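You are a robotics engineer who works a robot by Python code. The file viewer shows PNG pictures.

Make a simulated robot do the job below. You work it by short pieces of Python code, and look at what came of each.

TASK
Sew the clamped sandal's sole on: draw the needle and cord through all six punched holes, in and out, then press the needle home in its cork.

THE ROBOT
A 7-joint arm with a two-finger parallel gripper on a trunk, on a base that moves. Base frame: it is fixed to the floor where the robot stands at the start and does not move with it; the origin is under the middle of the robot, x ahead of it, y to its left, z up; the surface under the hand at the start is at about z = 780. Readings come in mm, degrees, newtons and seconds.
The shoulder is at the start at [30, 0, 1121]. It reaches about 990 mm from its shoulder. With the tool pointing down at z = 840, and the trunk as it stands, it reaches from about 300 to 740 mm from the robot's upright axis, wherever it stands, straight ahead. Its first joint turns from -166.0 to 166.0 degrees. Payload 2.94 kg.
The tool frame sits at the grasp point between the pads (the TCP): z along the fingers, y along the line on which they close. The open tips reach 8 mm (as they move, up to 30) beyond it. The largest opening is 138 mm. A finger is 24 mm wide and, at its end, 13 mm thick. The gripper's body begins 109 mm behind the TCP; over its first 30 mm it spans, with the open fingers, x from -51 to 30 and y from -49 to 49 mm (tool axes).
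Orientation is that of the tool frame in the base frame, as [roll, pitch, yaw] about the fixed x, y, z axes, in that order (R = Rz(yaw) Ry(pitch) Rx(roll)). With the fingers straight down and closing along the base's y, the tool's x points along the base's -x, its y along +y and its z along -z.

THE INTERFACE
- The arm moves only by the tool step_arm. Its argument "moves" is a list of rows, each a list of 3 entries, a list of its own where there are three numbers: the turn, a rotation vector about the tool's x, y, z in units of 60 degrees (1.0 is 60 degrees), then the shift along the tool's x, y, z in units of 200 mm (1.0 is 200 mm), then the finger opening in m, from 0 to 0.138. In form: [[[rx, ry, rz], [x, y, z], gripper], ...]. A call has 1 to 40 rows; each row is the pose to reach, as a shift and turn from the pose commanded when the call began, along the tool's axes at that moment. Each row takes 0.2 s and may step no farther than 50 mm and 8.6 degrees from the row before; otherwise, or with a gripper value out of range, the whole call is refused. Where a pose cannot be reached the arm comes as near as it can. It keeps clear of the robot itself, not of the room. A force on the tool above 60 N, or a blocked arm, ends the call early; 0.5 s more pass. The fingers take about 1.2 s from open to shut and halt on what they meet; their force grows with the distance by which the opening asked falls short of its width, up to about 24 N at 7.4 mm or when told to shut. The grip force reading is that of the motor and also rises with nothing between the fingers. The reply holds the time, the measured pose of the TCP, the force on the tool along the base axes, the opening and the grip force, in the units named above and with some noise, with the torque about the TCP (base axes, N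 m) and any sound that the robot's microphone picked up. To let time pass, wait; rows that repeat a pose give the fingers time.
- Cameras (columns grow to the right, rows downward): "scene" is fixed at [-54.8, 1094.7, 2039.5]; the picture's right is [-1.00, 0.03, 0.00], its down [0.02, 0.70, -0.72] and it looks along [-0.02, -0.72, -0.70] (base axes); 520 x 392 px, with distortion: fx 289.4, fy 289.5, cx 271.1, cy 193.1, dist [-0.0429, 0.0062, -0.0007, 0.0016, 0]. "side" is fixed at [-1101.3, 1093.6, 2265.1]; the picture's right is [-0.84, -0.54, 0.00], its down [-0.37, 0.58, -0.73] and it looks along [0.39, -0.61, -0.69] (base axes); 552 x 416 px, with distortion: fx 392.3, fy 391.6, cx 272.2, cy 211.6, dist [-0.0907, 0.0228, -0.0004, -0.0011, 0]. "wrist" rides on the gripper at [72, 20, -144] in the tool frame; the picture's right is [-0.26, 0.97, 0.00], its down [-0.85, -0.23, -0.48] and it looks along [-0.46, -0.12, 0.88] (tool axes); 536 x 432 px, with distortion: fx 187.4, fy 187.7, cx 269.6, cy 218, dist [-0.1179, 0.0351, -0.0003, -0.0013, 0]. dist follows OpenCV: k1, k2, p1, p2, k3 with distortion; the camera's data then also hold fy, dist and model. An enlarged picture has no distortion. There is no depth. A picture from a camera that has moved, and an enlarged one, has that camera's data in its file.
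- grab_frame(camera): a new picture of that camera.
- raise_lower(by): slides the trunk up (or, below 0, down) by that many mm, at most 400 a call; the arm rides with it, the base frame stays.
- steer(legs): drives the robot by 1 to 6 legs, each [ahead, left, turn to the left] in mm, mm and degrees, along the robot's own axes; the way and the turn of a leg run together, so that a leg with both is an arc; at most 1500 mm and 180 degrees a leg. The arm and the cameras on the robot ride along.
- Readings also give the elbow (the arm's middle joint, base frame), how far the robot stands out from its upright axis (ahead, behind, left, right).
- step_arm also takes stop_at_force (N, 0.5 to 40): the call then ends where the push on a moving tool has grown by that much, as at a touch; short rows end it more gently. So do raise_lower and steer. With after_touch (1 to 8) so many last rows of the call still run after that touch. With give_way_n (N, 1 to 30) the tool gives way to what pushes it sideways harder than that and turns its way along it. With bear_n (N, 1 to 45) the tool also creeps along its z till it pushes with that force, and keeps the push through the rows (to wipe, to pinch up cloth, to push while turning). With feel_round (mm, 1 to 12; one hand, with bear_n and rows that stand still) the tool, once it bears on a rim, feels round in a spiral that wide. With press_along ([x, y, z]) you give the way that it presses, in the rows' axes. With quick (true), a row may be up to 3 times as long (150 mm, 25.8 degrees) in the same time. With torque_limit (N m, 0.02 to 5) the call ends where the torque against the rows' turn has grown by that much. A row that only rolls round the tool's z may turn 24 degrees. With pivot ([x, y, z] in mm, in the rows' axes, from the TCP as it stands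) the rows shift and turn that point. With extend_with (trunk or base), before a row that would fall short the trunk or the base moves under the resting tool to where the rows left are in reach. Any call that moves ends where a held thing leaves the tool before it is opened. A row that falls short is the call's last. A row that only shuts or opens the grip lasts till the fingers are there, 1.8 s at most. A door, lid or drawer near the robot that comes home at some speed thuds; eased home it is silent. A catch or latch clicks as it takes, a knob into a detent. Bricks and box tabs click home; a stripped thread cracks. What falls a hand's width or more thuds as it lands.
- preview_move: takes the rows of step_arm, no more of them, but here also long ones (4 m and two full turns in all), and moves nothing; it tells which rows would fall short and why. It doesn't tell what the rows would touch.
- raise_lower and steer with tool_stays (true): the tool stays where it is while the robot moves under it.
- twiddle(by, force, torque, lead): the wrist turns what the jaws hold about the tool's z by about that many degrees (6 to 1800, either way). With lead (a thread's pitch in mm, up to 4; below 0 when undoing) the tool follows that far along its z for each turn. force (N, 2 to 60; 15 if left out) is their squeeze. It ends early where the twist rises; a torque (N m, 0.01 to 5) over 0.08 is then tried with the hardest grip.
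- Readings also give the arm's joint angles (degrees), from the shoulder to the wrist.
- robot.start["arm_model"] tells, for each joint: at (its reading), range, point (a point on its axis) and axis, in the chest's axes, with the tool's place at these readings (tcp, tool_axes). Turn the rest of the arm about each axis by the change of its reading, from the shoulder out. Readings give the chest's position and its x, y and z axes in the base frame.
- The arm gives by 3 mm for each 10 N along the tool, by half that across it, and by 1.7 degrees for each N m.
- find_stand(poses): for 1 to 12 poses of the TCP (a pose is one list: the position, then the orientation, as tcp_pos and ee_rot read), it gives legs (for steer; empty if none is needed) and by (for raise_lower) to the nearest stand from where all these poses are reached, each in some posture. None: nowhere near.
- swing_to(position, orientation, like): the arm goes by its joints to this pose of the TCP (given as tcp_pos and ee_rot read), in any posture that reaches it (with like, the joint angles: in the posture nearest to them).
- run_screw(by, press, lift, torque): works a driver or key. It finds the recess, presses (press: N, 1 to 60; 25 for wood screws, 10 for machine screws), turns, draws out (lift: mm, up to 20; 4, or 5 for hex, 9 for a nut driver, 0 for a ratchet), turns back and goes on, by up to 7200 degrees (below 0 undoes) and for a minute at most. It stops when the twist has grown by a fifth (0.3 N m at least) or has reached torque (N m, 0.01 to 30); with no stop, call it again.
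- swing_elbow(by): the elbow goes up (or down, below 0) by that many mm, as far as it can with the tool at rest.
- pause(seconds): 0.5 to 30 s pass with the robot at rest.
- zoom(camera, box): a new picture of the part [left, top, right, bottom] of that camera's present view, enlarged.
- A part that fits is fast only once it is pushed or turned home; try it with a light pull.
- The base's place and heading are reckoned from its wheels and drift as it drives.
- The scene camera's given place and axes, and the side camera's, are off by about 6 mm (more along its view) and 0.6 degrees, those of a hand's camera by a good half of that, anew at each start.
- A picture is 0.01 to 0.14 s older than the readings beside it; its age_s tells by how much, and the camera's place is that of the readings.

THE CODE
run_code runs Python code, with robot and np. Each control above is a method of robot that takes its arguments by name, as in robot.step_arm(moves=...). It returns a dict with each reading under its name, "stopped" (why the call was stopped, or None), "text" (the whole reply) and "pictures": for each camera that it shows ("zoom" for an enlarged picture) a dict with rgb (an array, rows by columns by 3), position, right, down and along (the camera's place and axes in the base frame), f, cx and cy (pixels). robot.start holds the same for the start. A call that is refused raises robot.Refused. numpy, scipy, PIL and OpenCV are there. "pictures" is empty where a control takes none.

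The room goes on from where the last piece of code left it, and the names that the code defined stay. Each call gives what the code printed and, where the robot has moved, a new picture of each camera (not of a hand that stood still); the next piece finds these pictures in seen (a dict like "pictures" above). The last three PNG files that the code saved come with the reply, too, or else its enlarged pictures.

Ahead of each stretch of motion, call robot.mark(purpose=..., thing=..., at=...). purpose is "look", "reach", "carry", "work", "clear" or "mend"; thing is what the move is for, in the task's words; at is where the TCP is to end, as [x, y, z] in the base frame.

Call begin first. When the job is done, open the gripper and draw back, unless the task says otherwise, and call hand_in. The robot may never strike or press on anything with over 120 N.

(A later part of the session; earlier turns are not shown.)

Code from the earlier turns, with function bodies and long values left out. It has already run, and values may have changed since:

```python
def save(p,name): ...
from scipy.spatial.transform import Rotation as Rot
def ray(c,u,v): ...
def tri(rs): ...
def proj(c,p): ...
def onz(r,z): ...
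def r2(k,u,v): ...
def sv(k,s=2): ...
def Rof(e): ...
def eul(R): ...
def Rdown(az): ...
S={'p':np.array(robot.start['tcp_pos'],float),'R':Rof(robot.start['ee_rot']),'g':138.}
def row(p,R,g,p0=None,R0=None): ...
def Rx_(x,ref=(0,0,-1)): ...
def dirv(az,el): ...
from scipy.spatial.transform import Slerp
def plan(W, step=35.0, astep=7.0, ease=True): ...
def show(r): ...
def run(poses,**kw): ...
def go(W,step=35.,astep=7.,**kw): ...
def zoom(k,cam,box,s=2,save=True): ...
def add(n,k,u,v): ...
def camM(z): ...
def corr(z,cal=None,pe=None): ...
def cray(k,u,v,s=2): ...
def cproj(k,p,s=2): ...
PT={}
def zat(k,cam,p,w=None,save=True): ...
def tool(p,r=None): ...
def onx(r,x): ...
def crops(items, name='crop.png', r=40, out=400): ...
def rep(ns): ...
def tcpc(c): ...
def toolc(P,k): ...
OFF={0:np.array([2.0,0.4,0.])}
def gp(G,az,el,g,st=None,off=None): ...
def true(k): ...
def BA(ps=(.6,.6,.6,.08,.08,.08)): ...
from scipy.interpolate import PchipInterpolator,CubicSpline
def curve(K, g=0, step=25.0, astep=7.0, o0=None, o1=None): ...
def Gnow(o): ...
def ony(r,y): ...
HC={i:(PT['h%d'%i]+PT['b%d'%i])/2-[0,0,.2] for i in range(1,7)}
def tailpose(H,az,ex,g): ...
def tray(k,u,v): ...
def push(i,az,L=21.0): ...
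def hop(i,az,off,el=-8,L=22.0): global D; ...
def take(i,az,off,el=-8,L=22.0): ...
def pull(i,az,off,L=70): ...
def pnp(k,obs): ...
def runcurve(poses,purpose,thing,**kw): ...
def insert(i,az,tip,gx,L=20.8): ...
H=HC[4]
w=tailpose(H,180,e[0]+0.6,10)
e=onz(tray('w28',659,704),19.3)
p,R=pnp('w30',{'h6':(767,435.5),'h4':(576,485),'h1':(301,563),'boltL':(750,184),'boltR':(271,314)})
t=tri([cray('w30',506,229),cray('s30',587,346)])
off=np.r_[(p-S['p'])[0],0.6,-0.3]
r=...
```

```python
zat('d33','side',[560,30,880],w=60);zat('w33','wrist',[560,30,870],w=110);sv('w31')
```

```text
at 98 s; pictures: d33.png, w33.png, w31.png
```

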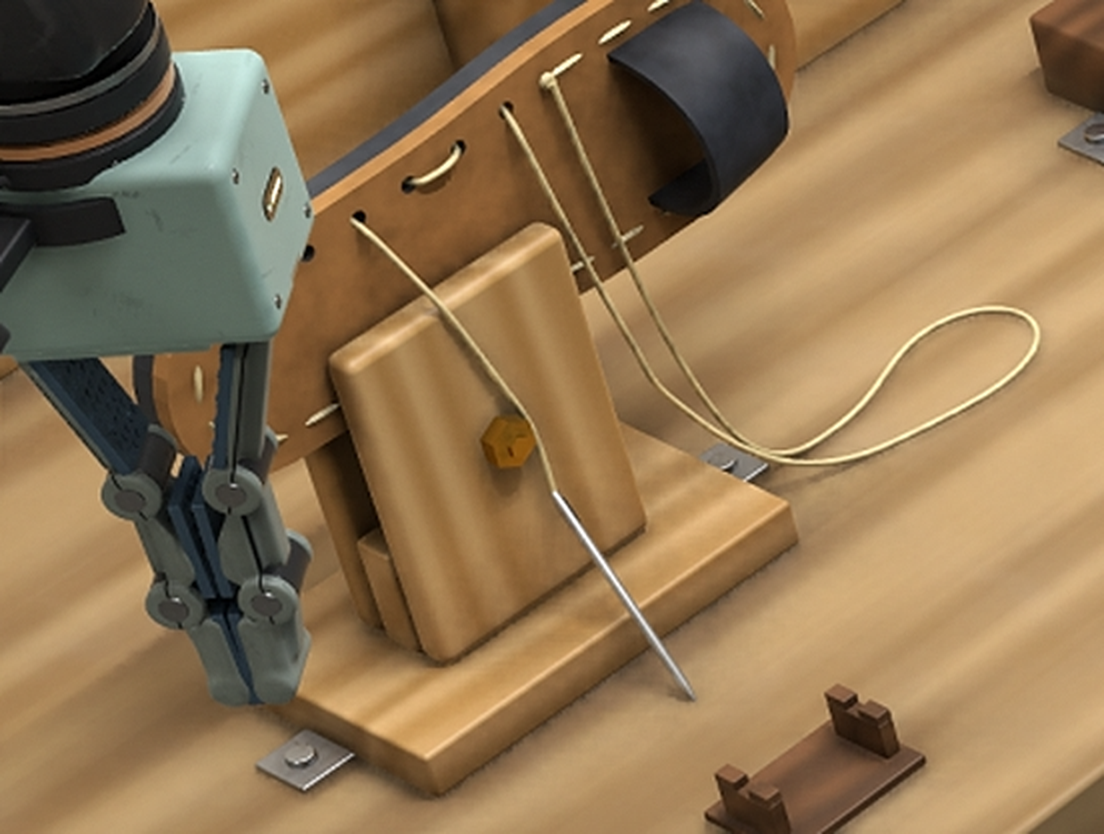

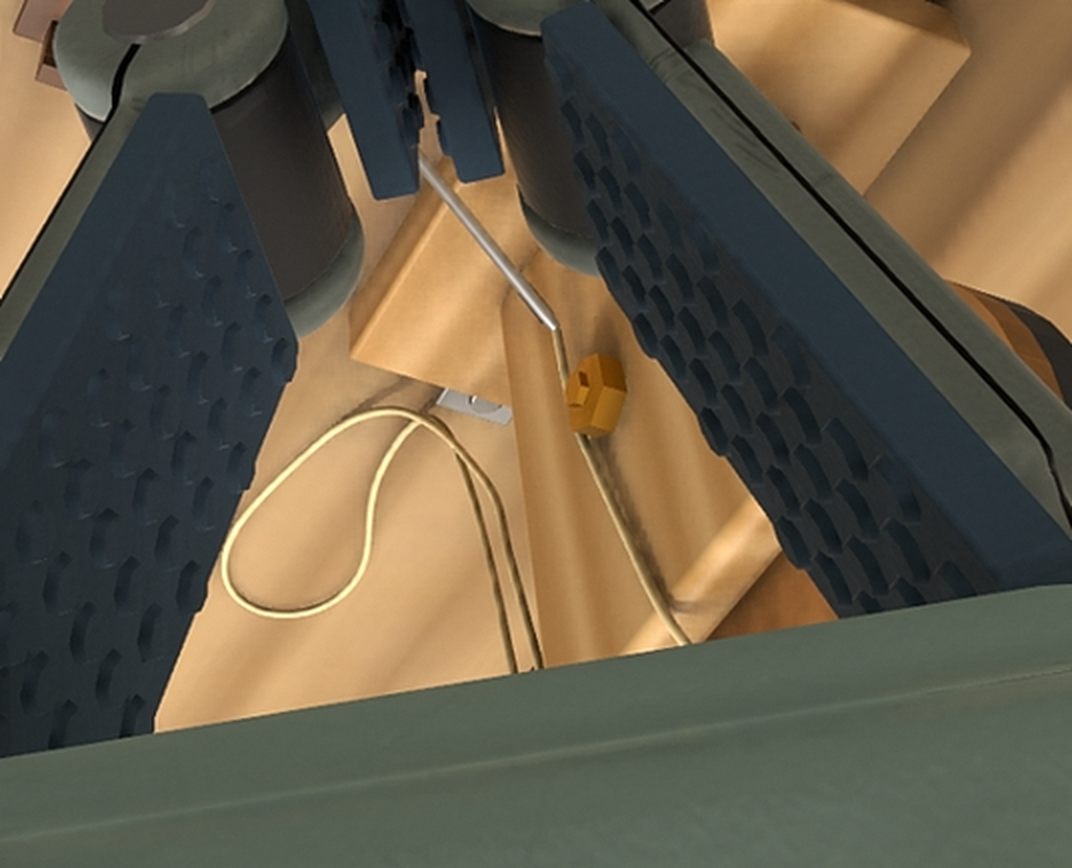

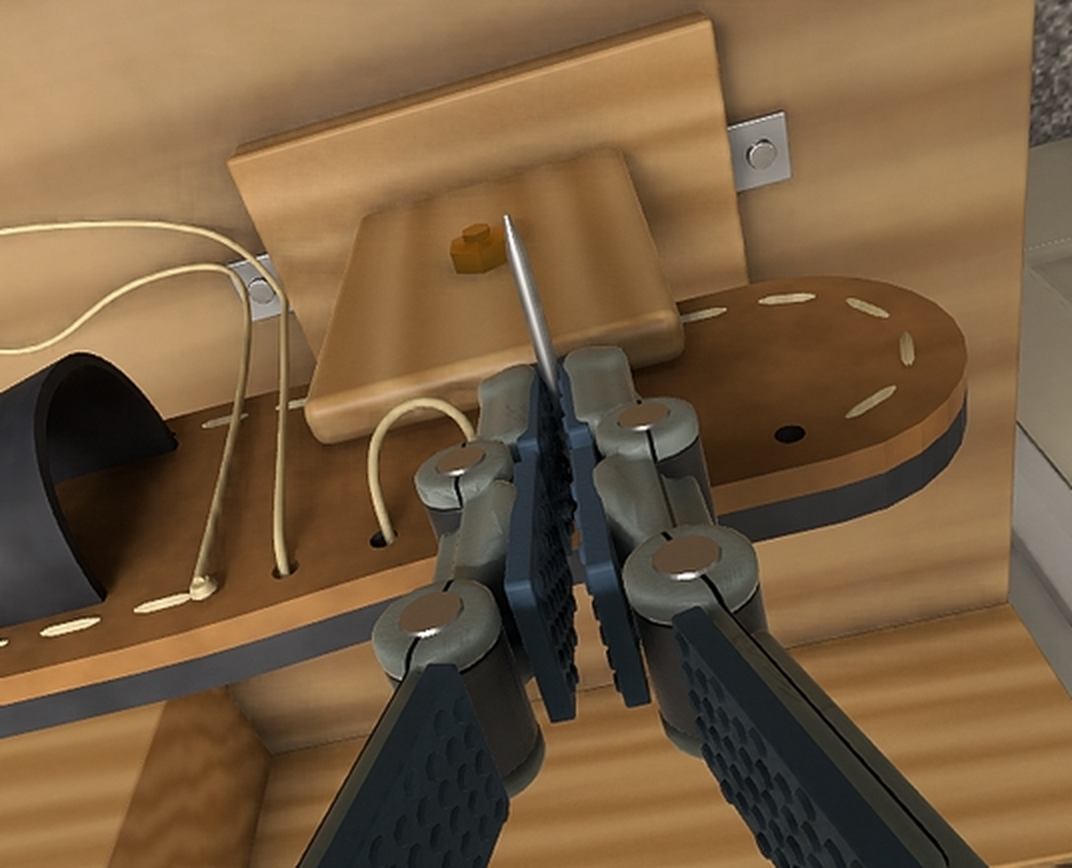

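```python
E,res=tri([cray('d33',557,493),cray('w33',556,328)]);print(E,res)
o,d1=cray('w33',556,328);_,d2=cray('w33',420,163);n=np.cross(d1,d2)
o2,d=cray('d33',695,700);T=o2+d*((o-o2)@n)/(d@n);print(T,np.linalg.norm(T-E))
for z in (779,780,781,782): print(onz((o2,d),z),np.linalg.norm(onz((o2,d),z)-E))
u=(T-E)/np.linalg.norm(T-E);print(np.degrees(np.arctan2(u[1],u[0])),np.degrees(np.arcsin(u[2])))
print('base corners',tri([cray('w30',699,55),cray('s30',627,675),cray('d33',431,761)]),tri([cray('w30',245,190),cray('s30',700,417),cray('d33',791,505)]))
print('jaw top',tri([cray('w30',322,412),cray('d33',558,236)]),tri([cray('w30',668,327),cray('d33',350,372)]),onx(cray('w30',345,450),585))
print('stitch',[onz(cray('d33',*uv),959) for uv in [(456,148),(452,162),(440,172),(426,180),(414,183)]])
zat('s33','scene',[545,30,830],w=87)
crops([('s33',*cproj('s33',T)),('d33',436,168),('d33',695,700)],r=60)
```

```text
[570.6  22.9 835. ] [0.6827882641456205, 0.6827882641454175]
[514.1  32.5 779.7] 79.66157772600027
[514.9  32.  779. ] 79.55853807568357
[513.8  32.8 780. ] 79.71424469938162
[512.7  33.5 781. ] 79.9033142570121
[511.6  34.2 782. ] 80.12551057263698
170.36650291610394 -44.01745333852146
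base corners (array([543. , 113.9, 796.1]), [1.909186547325619, 2.9305653287505917, 1.5565809010970681]) (array([544.7, -43.7, 797.4]), [1.227400602197152, 0.46679405752996406, 0.7771156230594497])
jaw top (array([572.3,  -6.9, 921. ]), [0.030364998274935426, 0.030364998274864666]) (array([572.8,  79.3, 921. ]), [0.5283842562643608, 0.5283842562641744]) [585.   -6.1 919.4]
stitch [array([588. ,   9.1, 959. ]), array([583.2,  15. , 959. ]), array([582.3,  20.8, 959. ]), array([582.6,  26.2, 959. ]), array([584.6,  29.4, 959. ])]
at 98 s; pictures: s33.png, crop.png
```

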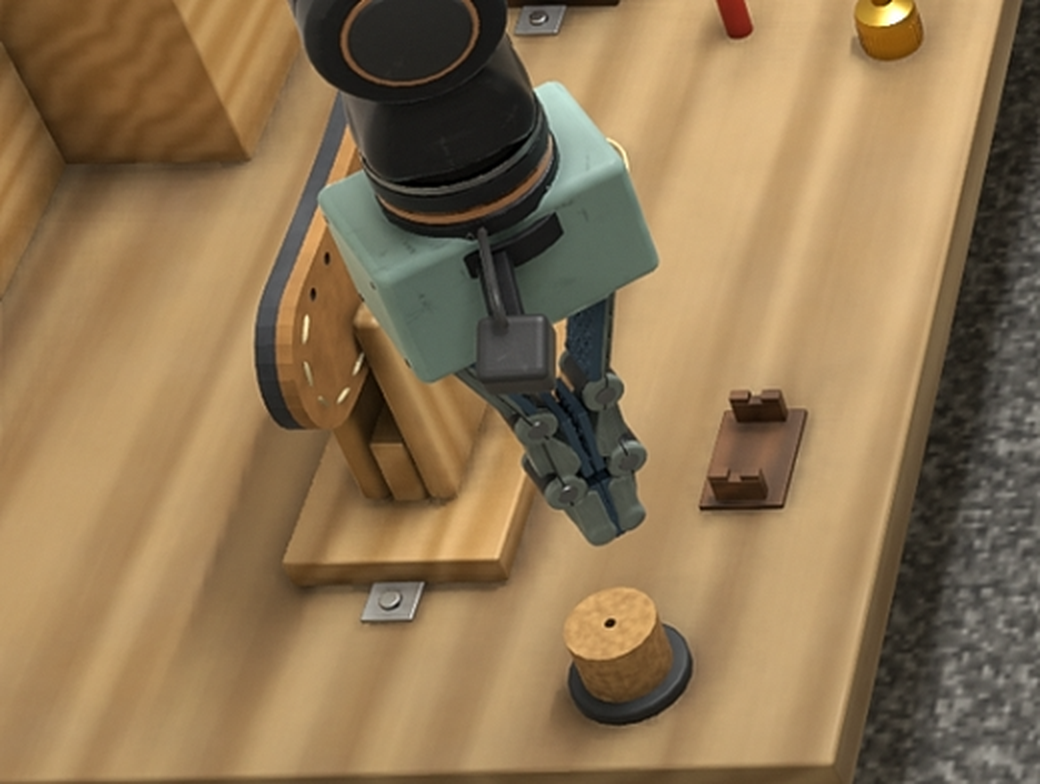

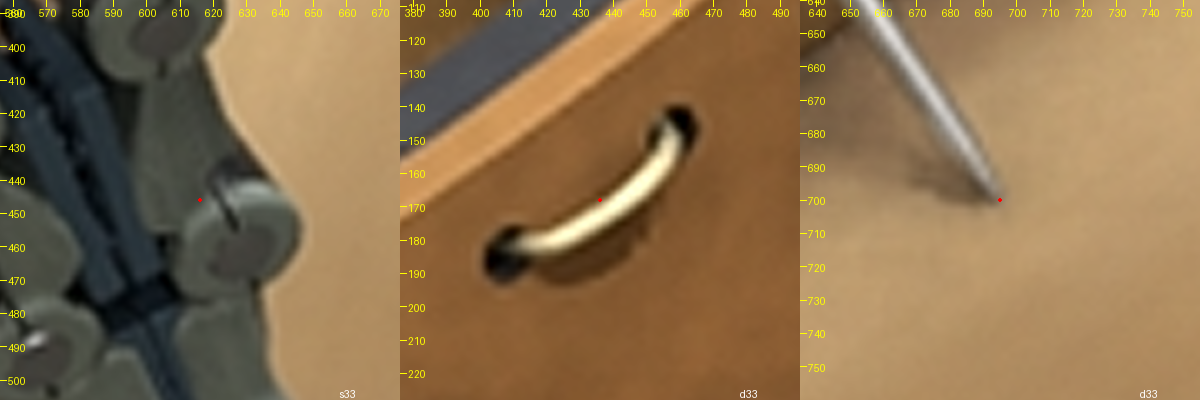

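```python
T=np.array([513.2,33.1,780.5]);u=(T-E)/np.linalg.norm(T-E)
def pz(G,az,el,depth,g,off=np.zeros(3)):
    R=Rx_(dirv(az,el));return (np.array(G,float)-off-depth*R[:,2],R,g)
Gn=T-50*u;print(Gn)
D=18
Rg=Rx_(dirv(170,-20));z0=np.zeros(3)
poses=curve([[*Gnow(z0),128,0],[485,90,925,158,-12],[*(Gn-60*Rg[:,2]),170,-20],[*(Gn-32*Rg[:,2]),170,-20]],g=16,o0=z0,o1=z0,step=22)
r=runcurve(poses,'mend','dropped needle')
zat('s34','scene',[545,30,830]);zat('d34','side',[545,30,830]);zat('w34','wrist',Gn,w=200)
```

```text
[549.2  26.7 814.7]
15 every row is in reach
t 101.6 stop None pos [532.2, 28.8, 861.7] rot [-180.0, 19.7, 170.1] F [0.3, 0.5, -0.7] T [0.0, 0.05, -0.02] w 16.0 gf 0.0 q [-11.4, 31.8, -6.0, 120.1, -14.6, 9.6, 30.7]
cmd [532.3  29.7 861.6] [180.  20. 170.]
at 102 s; pictures: scene, wrist, side, s34.png, d34.png, w34.png
```

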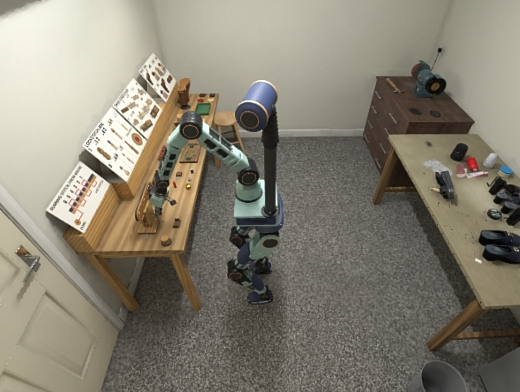

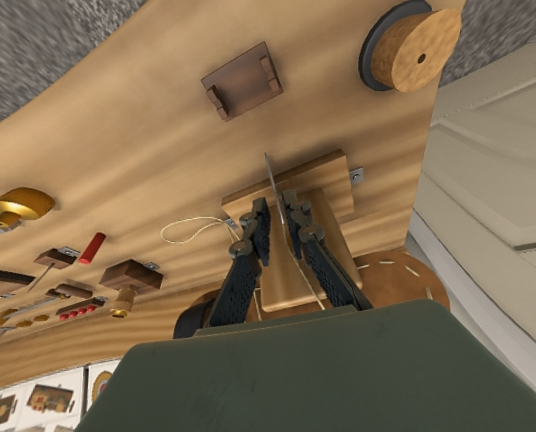

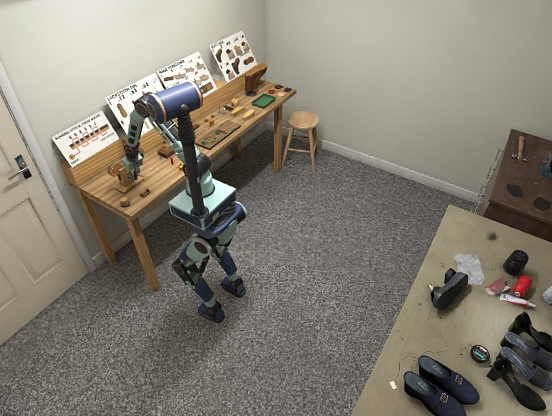

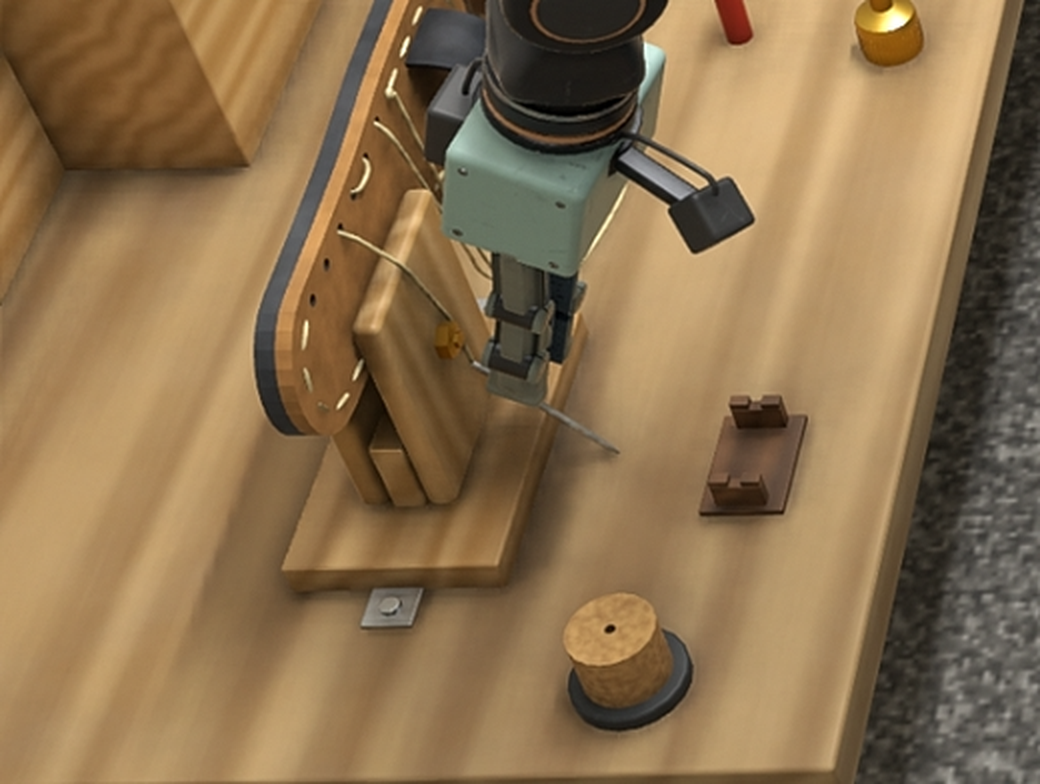

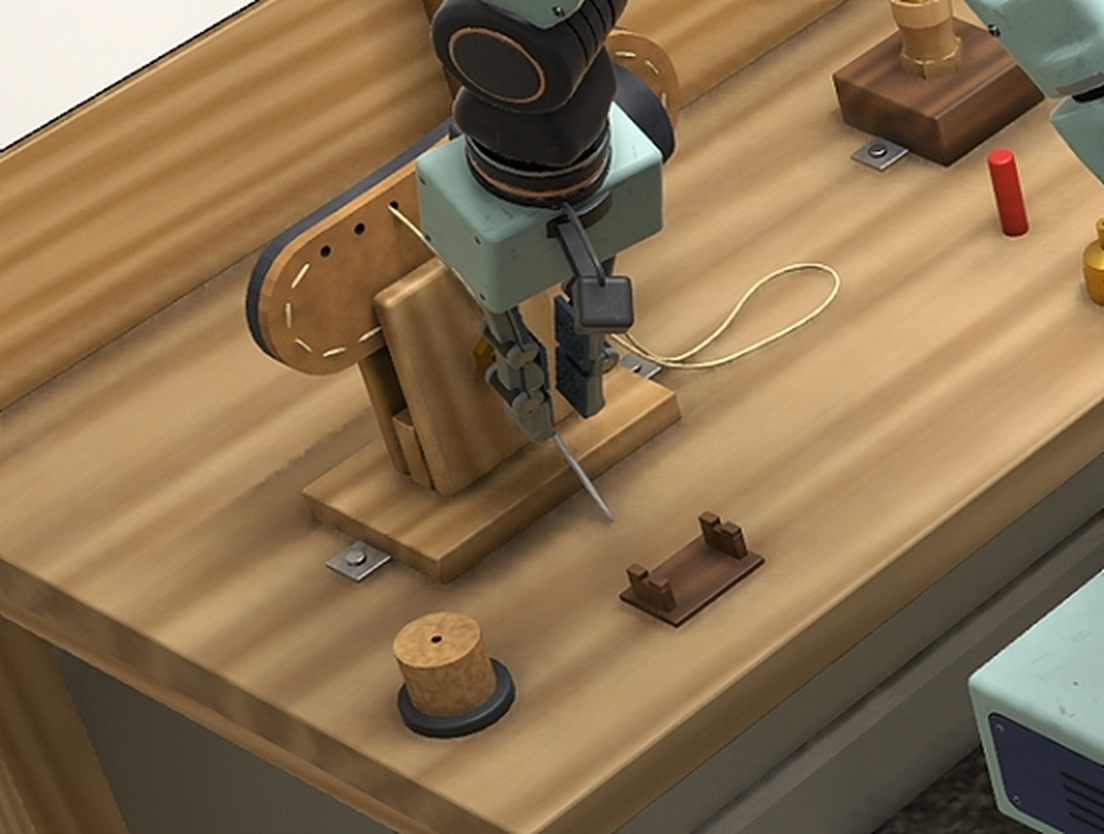

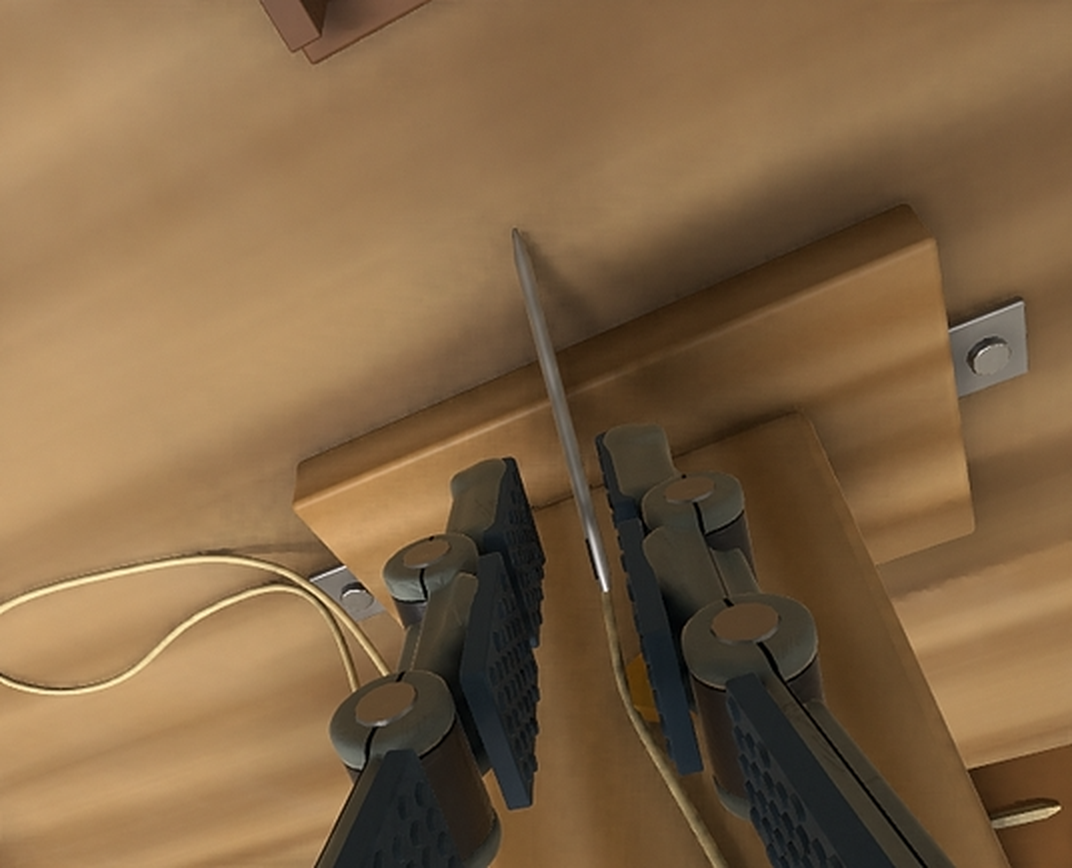

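```python
p,R=pnp('w34',{'boltL':(990,358),'rest_c':(313,63)})
T=tri([cray('w34',515,228),cray('s34',620,453),cray('d34',613,521)]);E=tri([cray('w34',605,592),cray('s34',472,362),cray('d33',557,493)]);print(T,E);T=T[0];E=E[0]
print((T-p)@R,(E-p)@R,np.linalg.norm(T-E))
u=(T-E)/np.linalg.norm(T-E);Gn=T-50*u;gt=(Gn-p)@R;print(gt)
assert abs(gt[1])<3 and abs(gt[0])<4
pn=S['p']+S['R']@(gt-[0,0.3,18])
robot.mark(purpose='mend',thing='dropped needle',at=pn.tolist())
r=go([(pn,None,14,4.5)],stop_at_force=4);assert not r['stopped']
r=go([(S['p'],None,0)])
zat('s35','scene',[545,30,860]);zat('w35','wrist',Gn,w=200)
```

```text
res [ 0.1 -0.1 -0.2 -0.1] true-cmd [-1.4  0.  -0.2] [180.   19.7 170.1]
(array([510.9,  34.8, 782.5]), [0.3831409626962518, 0.4653268923953399, 0.5210497653929876]) (array([568.3,  24.6, 838.2]), [0.411113676102567, 0.18903928496561537, 0.5702223668266467])
[46.   1.5 67.4] [-27.7   1.3  34.6] 80.68848480889226
[ 0.3  1.4 47.1]
t 103.4 stop None pos [543.3, 27.9, 834.2] rot [-179.9, 19.8, 170.0] F [-0.2, -1.6, 1.2] T [0.01, 0.02, -0.04] w 12.8 gf 0.0 q [-11.4, 36.6, -6.4, 117.8, -14.5, 7.0, 30.8]
cmd [542.   29.1 834.2] [180.  20. 170.]
t 104.2 stop None pos [541.9, 28.9, 834.6] rot [-179.9, 19.8, 170.0] F [0.2, 0.8, -0.5] T [0.01, 0.0, -0.03] w 4.6 gf 21.7 q [-11.4, 36.5, -6.5, 117.9, -14.5, 6.9, 30.9]
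cmd [542.   29.1 834.2] [180.  20. 170.]
at 104 s; pictures: scene, wrist, side, s35.png, w35.png
```

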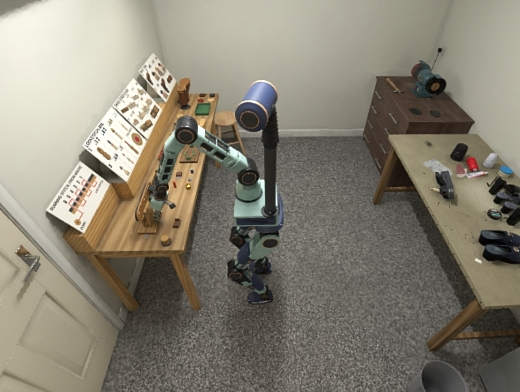

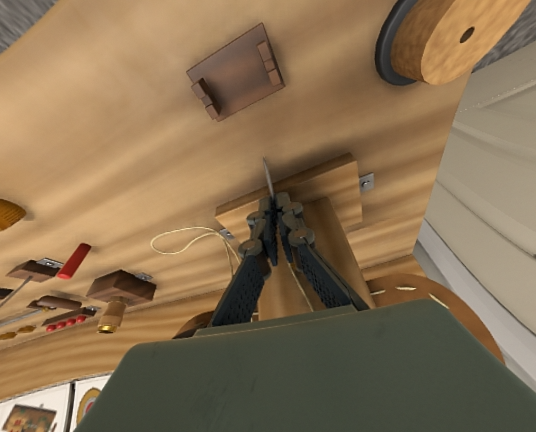

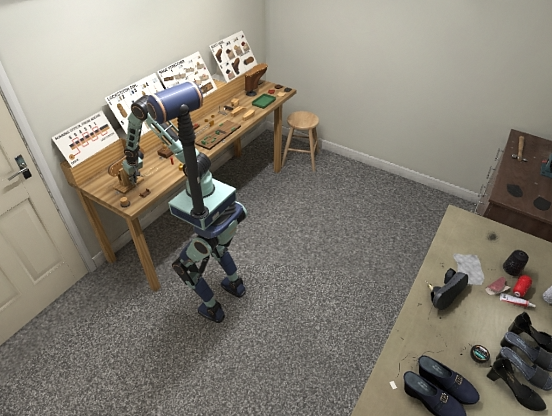

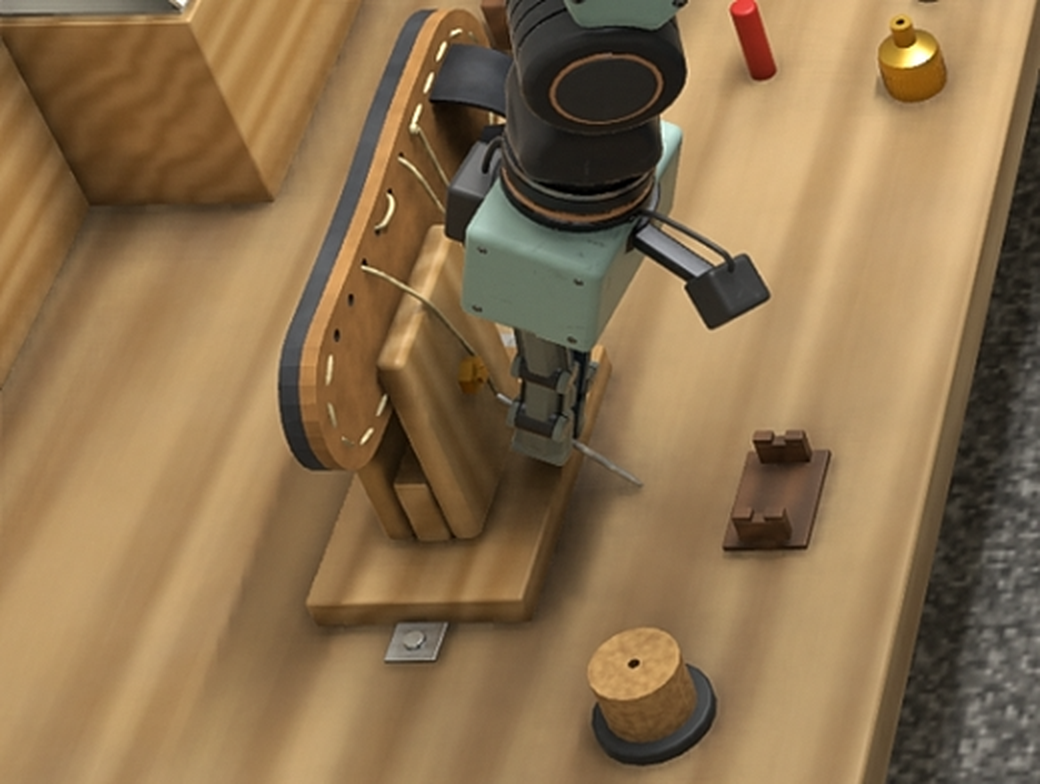

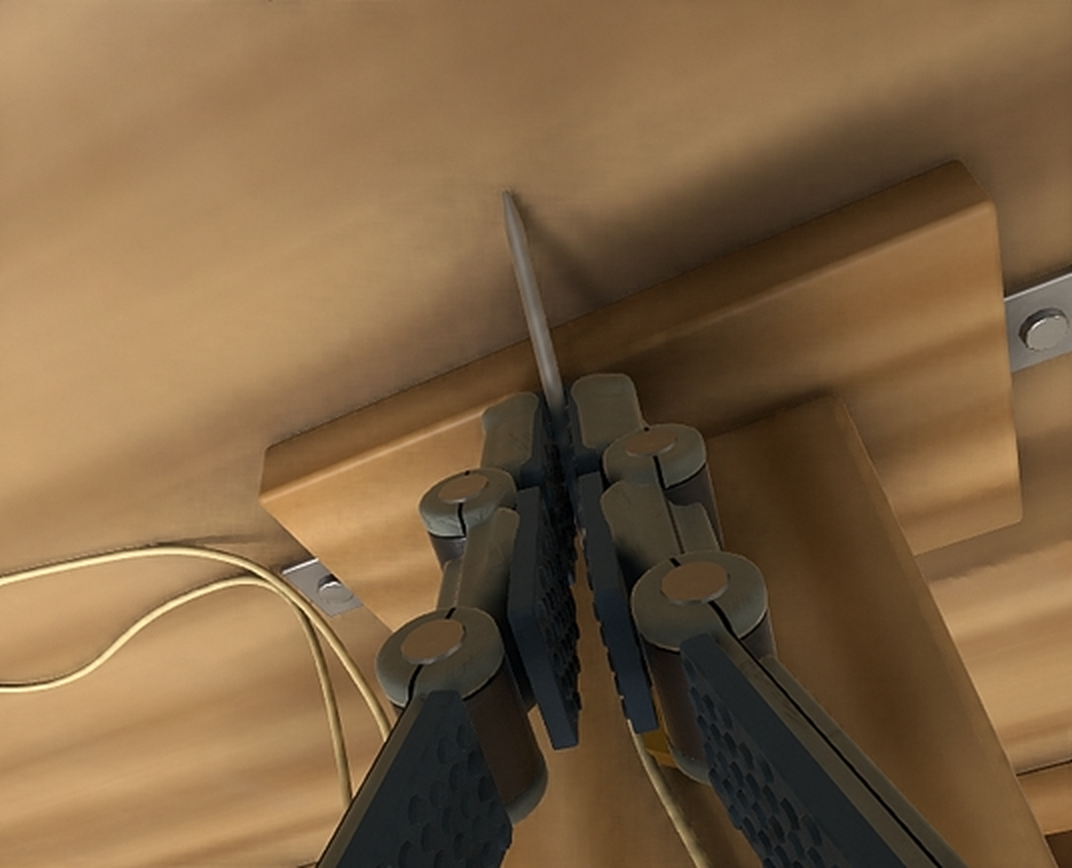

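```python
def byeye(e,az,el): return [*(np.array(e)+30.7*dirv(az,el-24)),az,el]
K=[[*Gnow(z0),170,-20],byeye([561,26,847],170,-20),byeye([530,33,866],173,-12),byeye([495,45,906],177,5),byeye([472,51.6,958.6],180,24)]
r=runcurve(curve(K,o0=z0,o1=z0,step=15,astep=5),'mend','needle back before hole 4')
zat('s36','scene',[520,30,920],save=False)
p=S['p'].copy()
robot.mark(purpose='mend',thing='cord through holes 1 to 4',at=(p+[-50,0,0]).tolist())
r=go([(p+[-10,0,0],None,0,4),(p+[-50,0,0],None,0,1.25)],stop_at_force=8)
print(S['p']-p)
zat('s37','scene',[520,30,920]);zat('d37','side',[560,30,880],w=80);zat('w37','wrist',[440,50,958],w=200)
```

```text
15 every row is in reach
t 107.6 stop None pos [448.9, 50.1, 974.7] rot [179.9, -24.1, -179.6] F [0.0, 0.3, 0.2] T [-0.02, 0.0, 0.0] w 4.6 gf 21.4 q [3.5, 34.4, 12.3, 91.9, -3.6, 78.3, 9.4]
cmd [448.6  51.6 975. ] [180. -24. 180.]
t: 111.1
tcp_pos: [431.2, 49.9, 975.5]
ee_rot: [179.7, -23.4, -179.7]
ft_force: [4.9, 0.1, 0.1]
torque: [0.0, -0.08, -0.01]
grip_width: 4.6
grip_force: 21.0
joint angles: [3.7, 31.5, 12.5, 96.7, -3.2, 75.8, 9.4]
elbow: [249.6, -7.0, 1410.8]
joints allow a turn about the tool's z of: [220.0, -230.0]
trunk travel left (down, up): [-341.0, 113.0]
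robot x, y, heading: [0.3, -2.4, 0.1]
stands out: [592.0, 283.0, 283.0, 283.0]
chest position: [1.4, 0.6, 1122.3]
chest axes: [[1.0, 0.0, -0.0006], [0.0, 1.0, 0.0], [0.0006, 0.0, 1.0]]
stopped in row 15: the force on the tool changed by as much as was asked; the commanded pose now lies on the row's line, as far along as the tool got
t 111.1 stop stopped in row 15: the force on the tool changed by as much as was asked; the commanded pose now lies on the row's line, as far along as the tool got pos [431.2, 49.9, 975.5] rot [179.7, -23.4, -179.7] F [4.9, 0.1, 0.1] T [0.0, -0.08, -0.01] w 4.6 gf 21.0 q [3.7, 31.5, 12.5, 96.7, -3.2, 75.8, 9.4]
cmd [431.2  49.9 975.5] [ 179.7  -23.4 -179.7]
[-17.4  -1.7   0.5]
at 111 s; pictures: scene, wrist, side, s37.png, d37.png, w37.png
```

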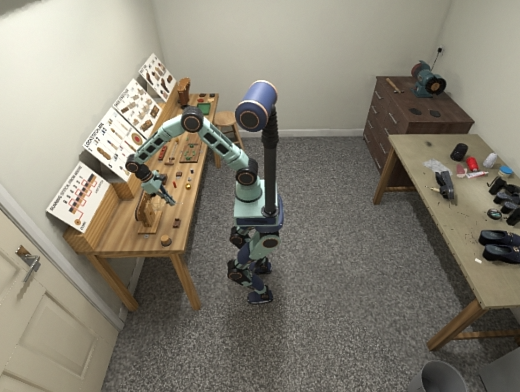

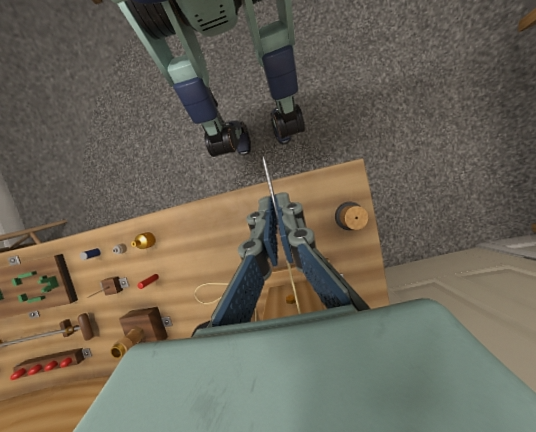

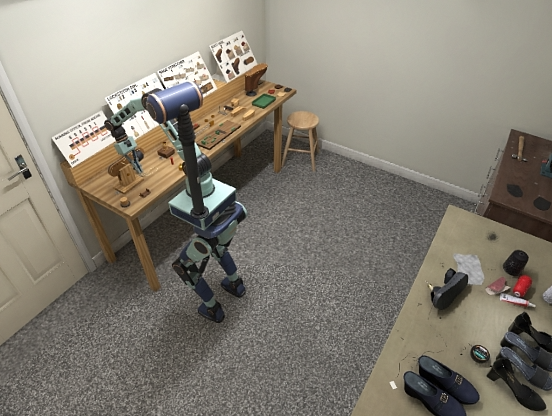

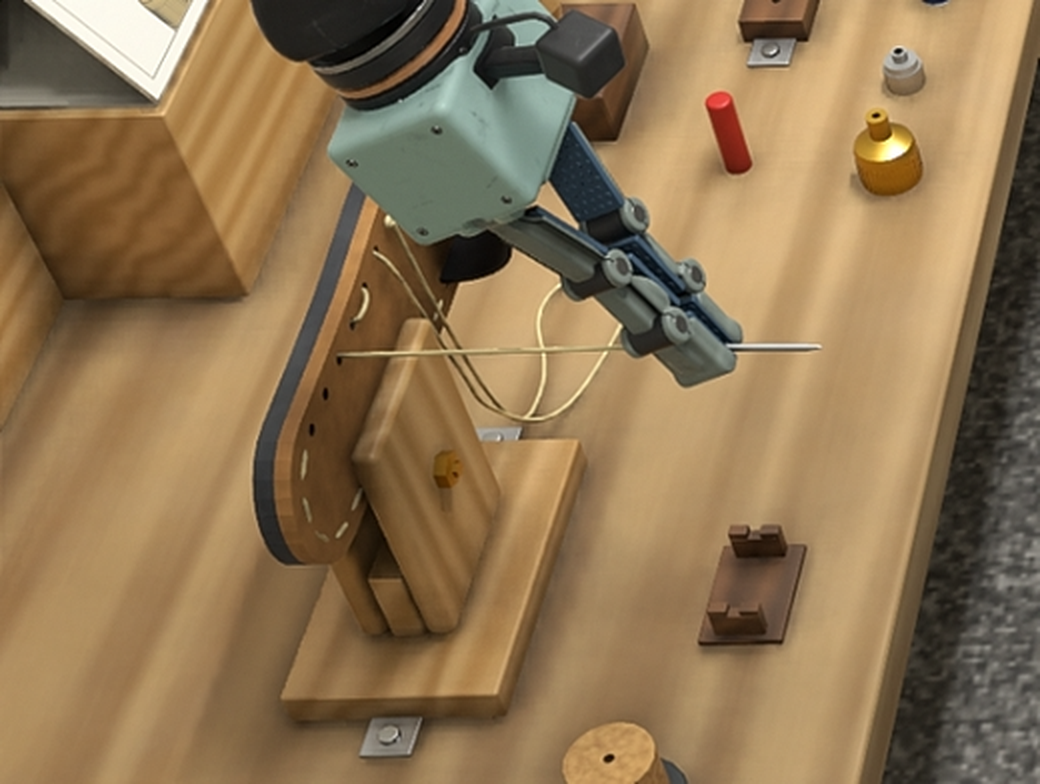

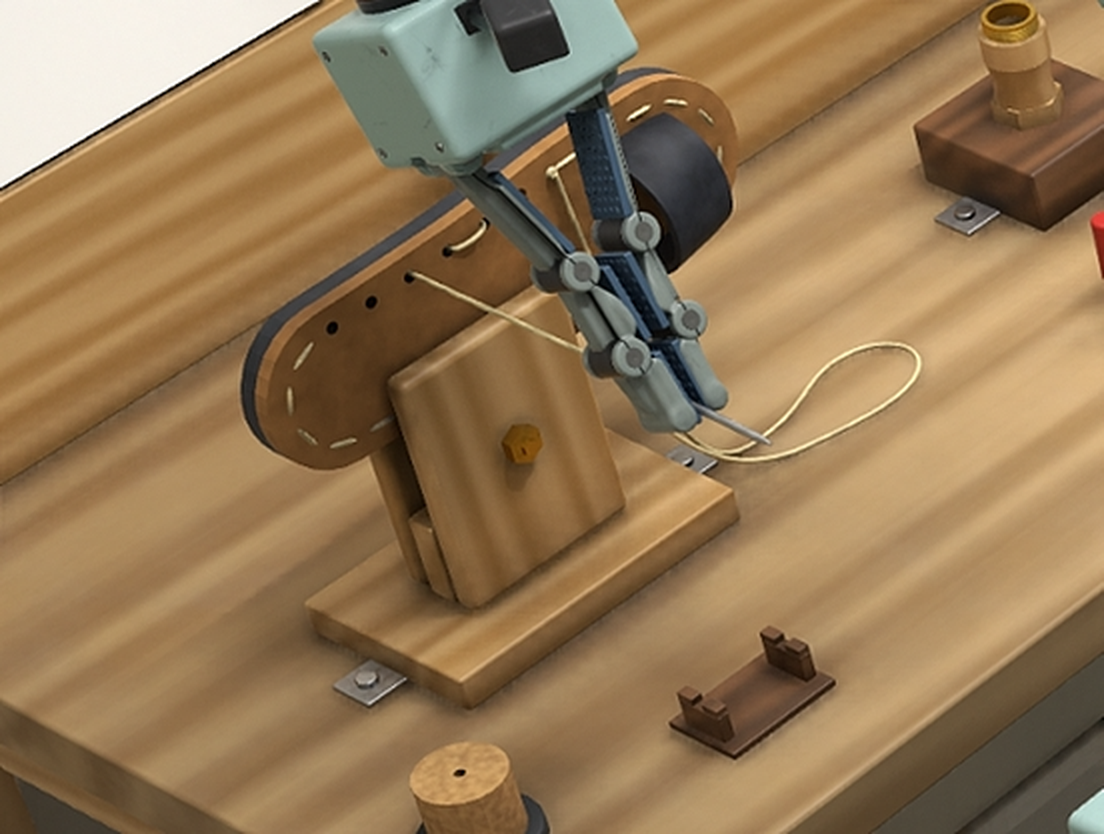

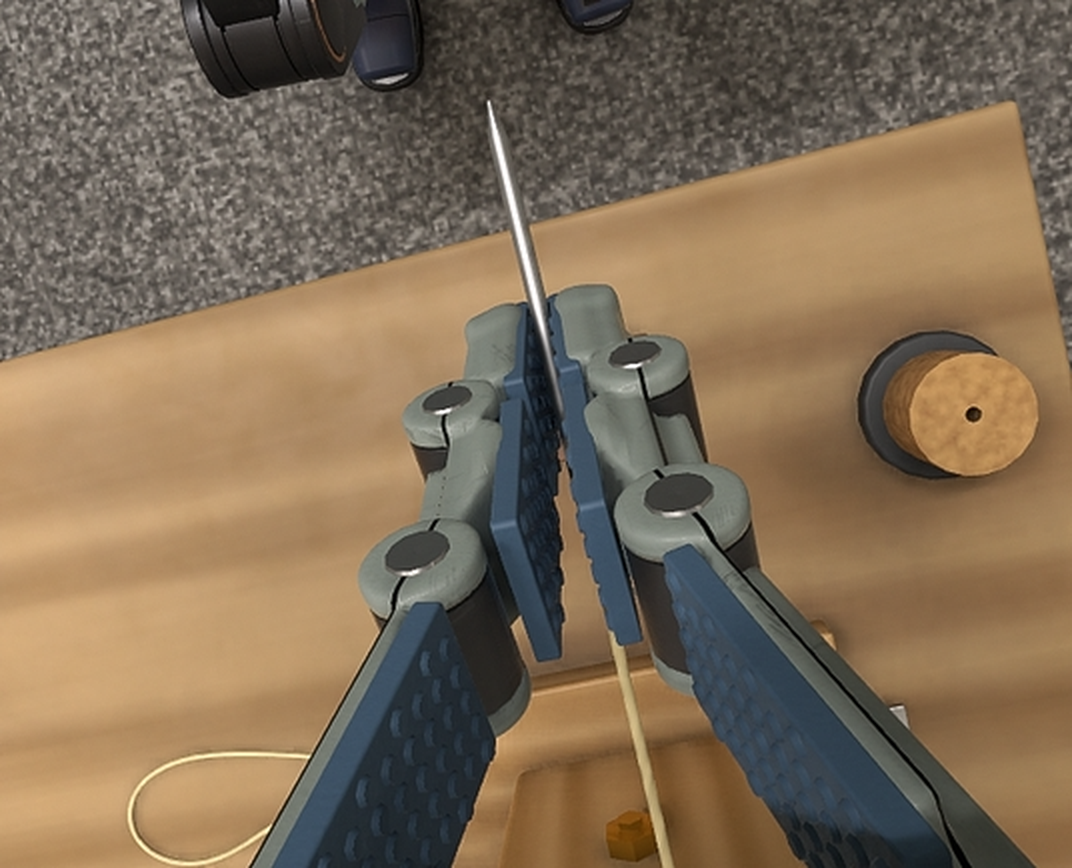

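```python
print(onz(tray('w35',506,190),38.3),onz(tray('w37',489,99),38.3))
p,R=pnp('w37',{'cork':(974,414)})
t=tri([cray('w37',489,99),cray('s37',822,347),cray('d37',772,443)]);print(t,(t[0]-p)@R)
c=[582,20,960]
zat('s38','scene',c,w=40,save=False);zat('d38','side',c,w=40,save=False)
crops([(k,*cproj(k,c),[cproj(k,PT['h2']),cproj(k,PT['h3']),cproj(k,[585.1,20.4,960]),cproj(k,[582.1,20.4,960]),cproj(k,[579.1,20.4,960])]) for k in ['s38','d38']],r=70,out=560)
```

```text
[46.6  0.2 38.3] [46.9  0.2 38.3]
res [-0.3 -0.6] true-cmd [-0.4  1.1  0.9] [ 179.8  -23.6 -179.7]
(array([372.8,  51.1, 960.1]), [0.2733758624166153, 0.45459405808094105, 0.219487230316698]) [46.6  0.3 38.2]
at 111 s; pictures: crop.png
```

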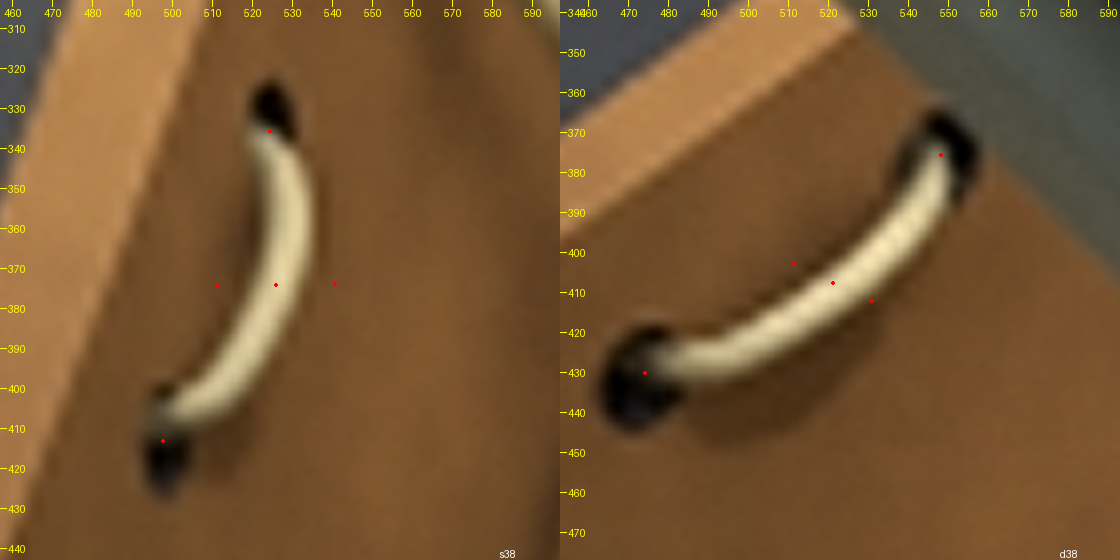

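```python
TIP=np.array([46.6,0.3,38.2]);UT=np.array([np.cos(np.radians(24)),0,np.sin(np.radians(24))]);EYE=TIP-82*UT
Rh=Rot.from_euler('y',-16,degrees=True).as_matrix()@Rx_(dirv(270,-38));uh=Rh@UT
with np.printoptions(precision=3): print(uh,Rh[:,2])
def path(K,piv,g=0,step=20.,astep=6.):
    # K: list of (point, R) for the tool-frame point piv, starting from the present pose
    P=np.array([S['p']+S['R']@piv]+[np.array(k[0],float) for k in K]);Rs=Rot.from_matrix([S['R']]+[k[1] for k in K])
    w=np.maximum(np.linalg.norm(np.diff(P,axis=0),axis=1)/step,np.degrees((Rs[:-1].inv()*Rs[1:]).magnitude())/astep)
    t=np.r_[0,np.cumsum(w)];f=PchipInterpolator(t,P);sl=Slerp(t,Rs)
    n=int(np.ceil(t[-1]))+2;v=np.ones(n);v[[1,-2]]=.7;v[[0,-1]]=.35;u=np.minimum(np.cumsum(v)/v.sum()*t[-1],t[-1])
    return [(q-R@piv,R,g) for q,R in zip(f(u),sl(u).as_matrix())]
Ph=np.array([584.4,19.5,960.]);t0=np.r_[581.5,(Ph-9*uh)[1:]]
e0=t0-82*uh
poses=path([(e0+[-25,0,4],Rh),(e0,Rh)],EYE,step=12)
for q in poses[::2]: print(q[0]+q[1]@TIP,np.linalg.norm(q[0]+q[1]@EYE-PT['h4']).round())
r=runcurve(poses,'mend','stitch between holes 2 and 3')
zat('s39','scene',[575,20,960],w=60);zat('d39','side',[575,20,960],w=60);zat('w39','wrist',[582,20,962],w=160)
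```

```text
[ 0.243 -0.469 -0.849] [ 0.217  0.616 -0.757]
[373.4  48.2 960.8] 130.0
[376.3  39.3 968. ] 130.0
[384.5  29.7 973.5] 130.0
[397.7  21.7 976.5] 129.0
[415.2  15.5 977.6] 127.0
[436.4  11.5 977.2] 124.0
[460.6   9.9 976. ] 119.0
[487.1  10.9 974.5] 113.0
[515.   14.4 973. ] 107.0
[543.4  20.3 971.9] 100.0
[567.8  23.7 970.3] 90.0
[581.5  23.7 967.6] 83.0
23 every row is in reach
t 116.2 stop None pos [564.6, 38.3, 1020.8] rot [-160.8, 36.3, -78.8] F [0.3, -0.1, -0.5] T [-0.02, 0.01, 0.01] w 4.6 gf 21.8 q [41.6, 32.4, 34.9, 100.8, 29.5, 49.9, -125.7]
cmd [ 565.6   36.9 1024.2] [-160.    36.3  -77.8]
at 117 s; pictures: scene, wrist, side, s39.png, d39.png, w39.png
```

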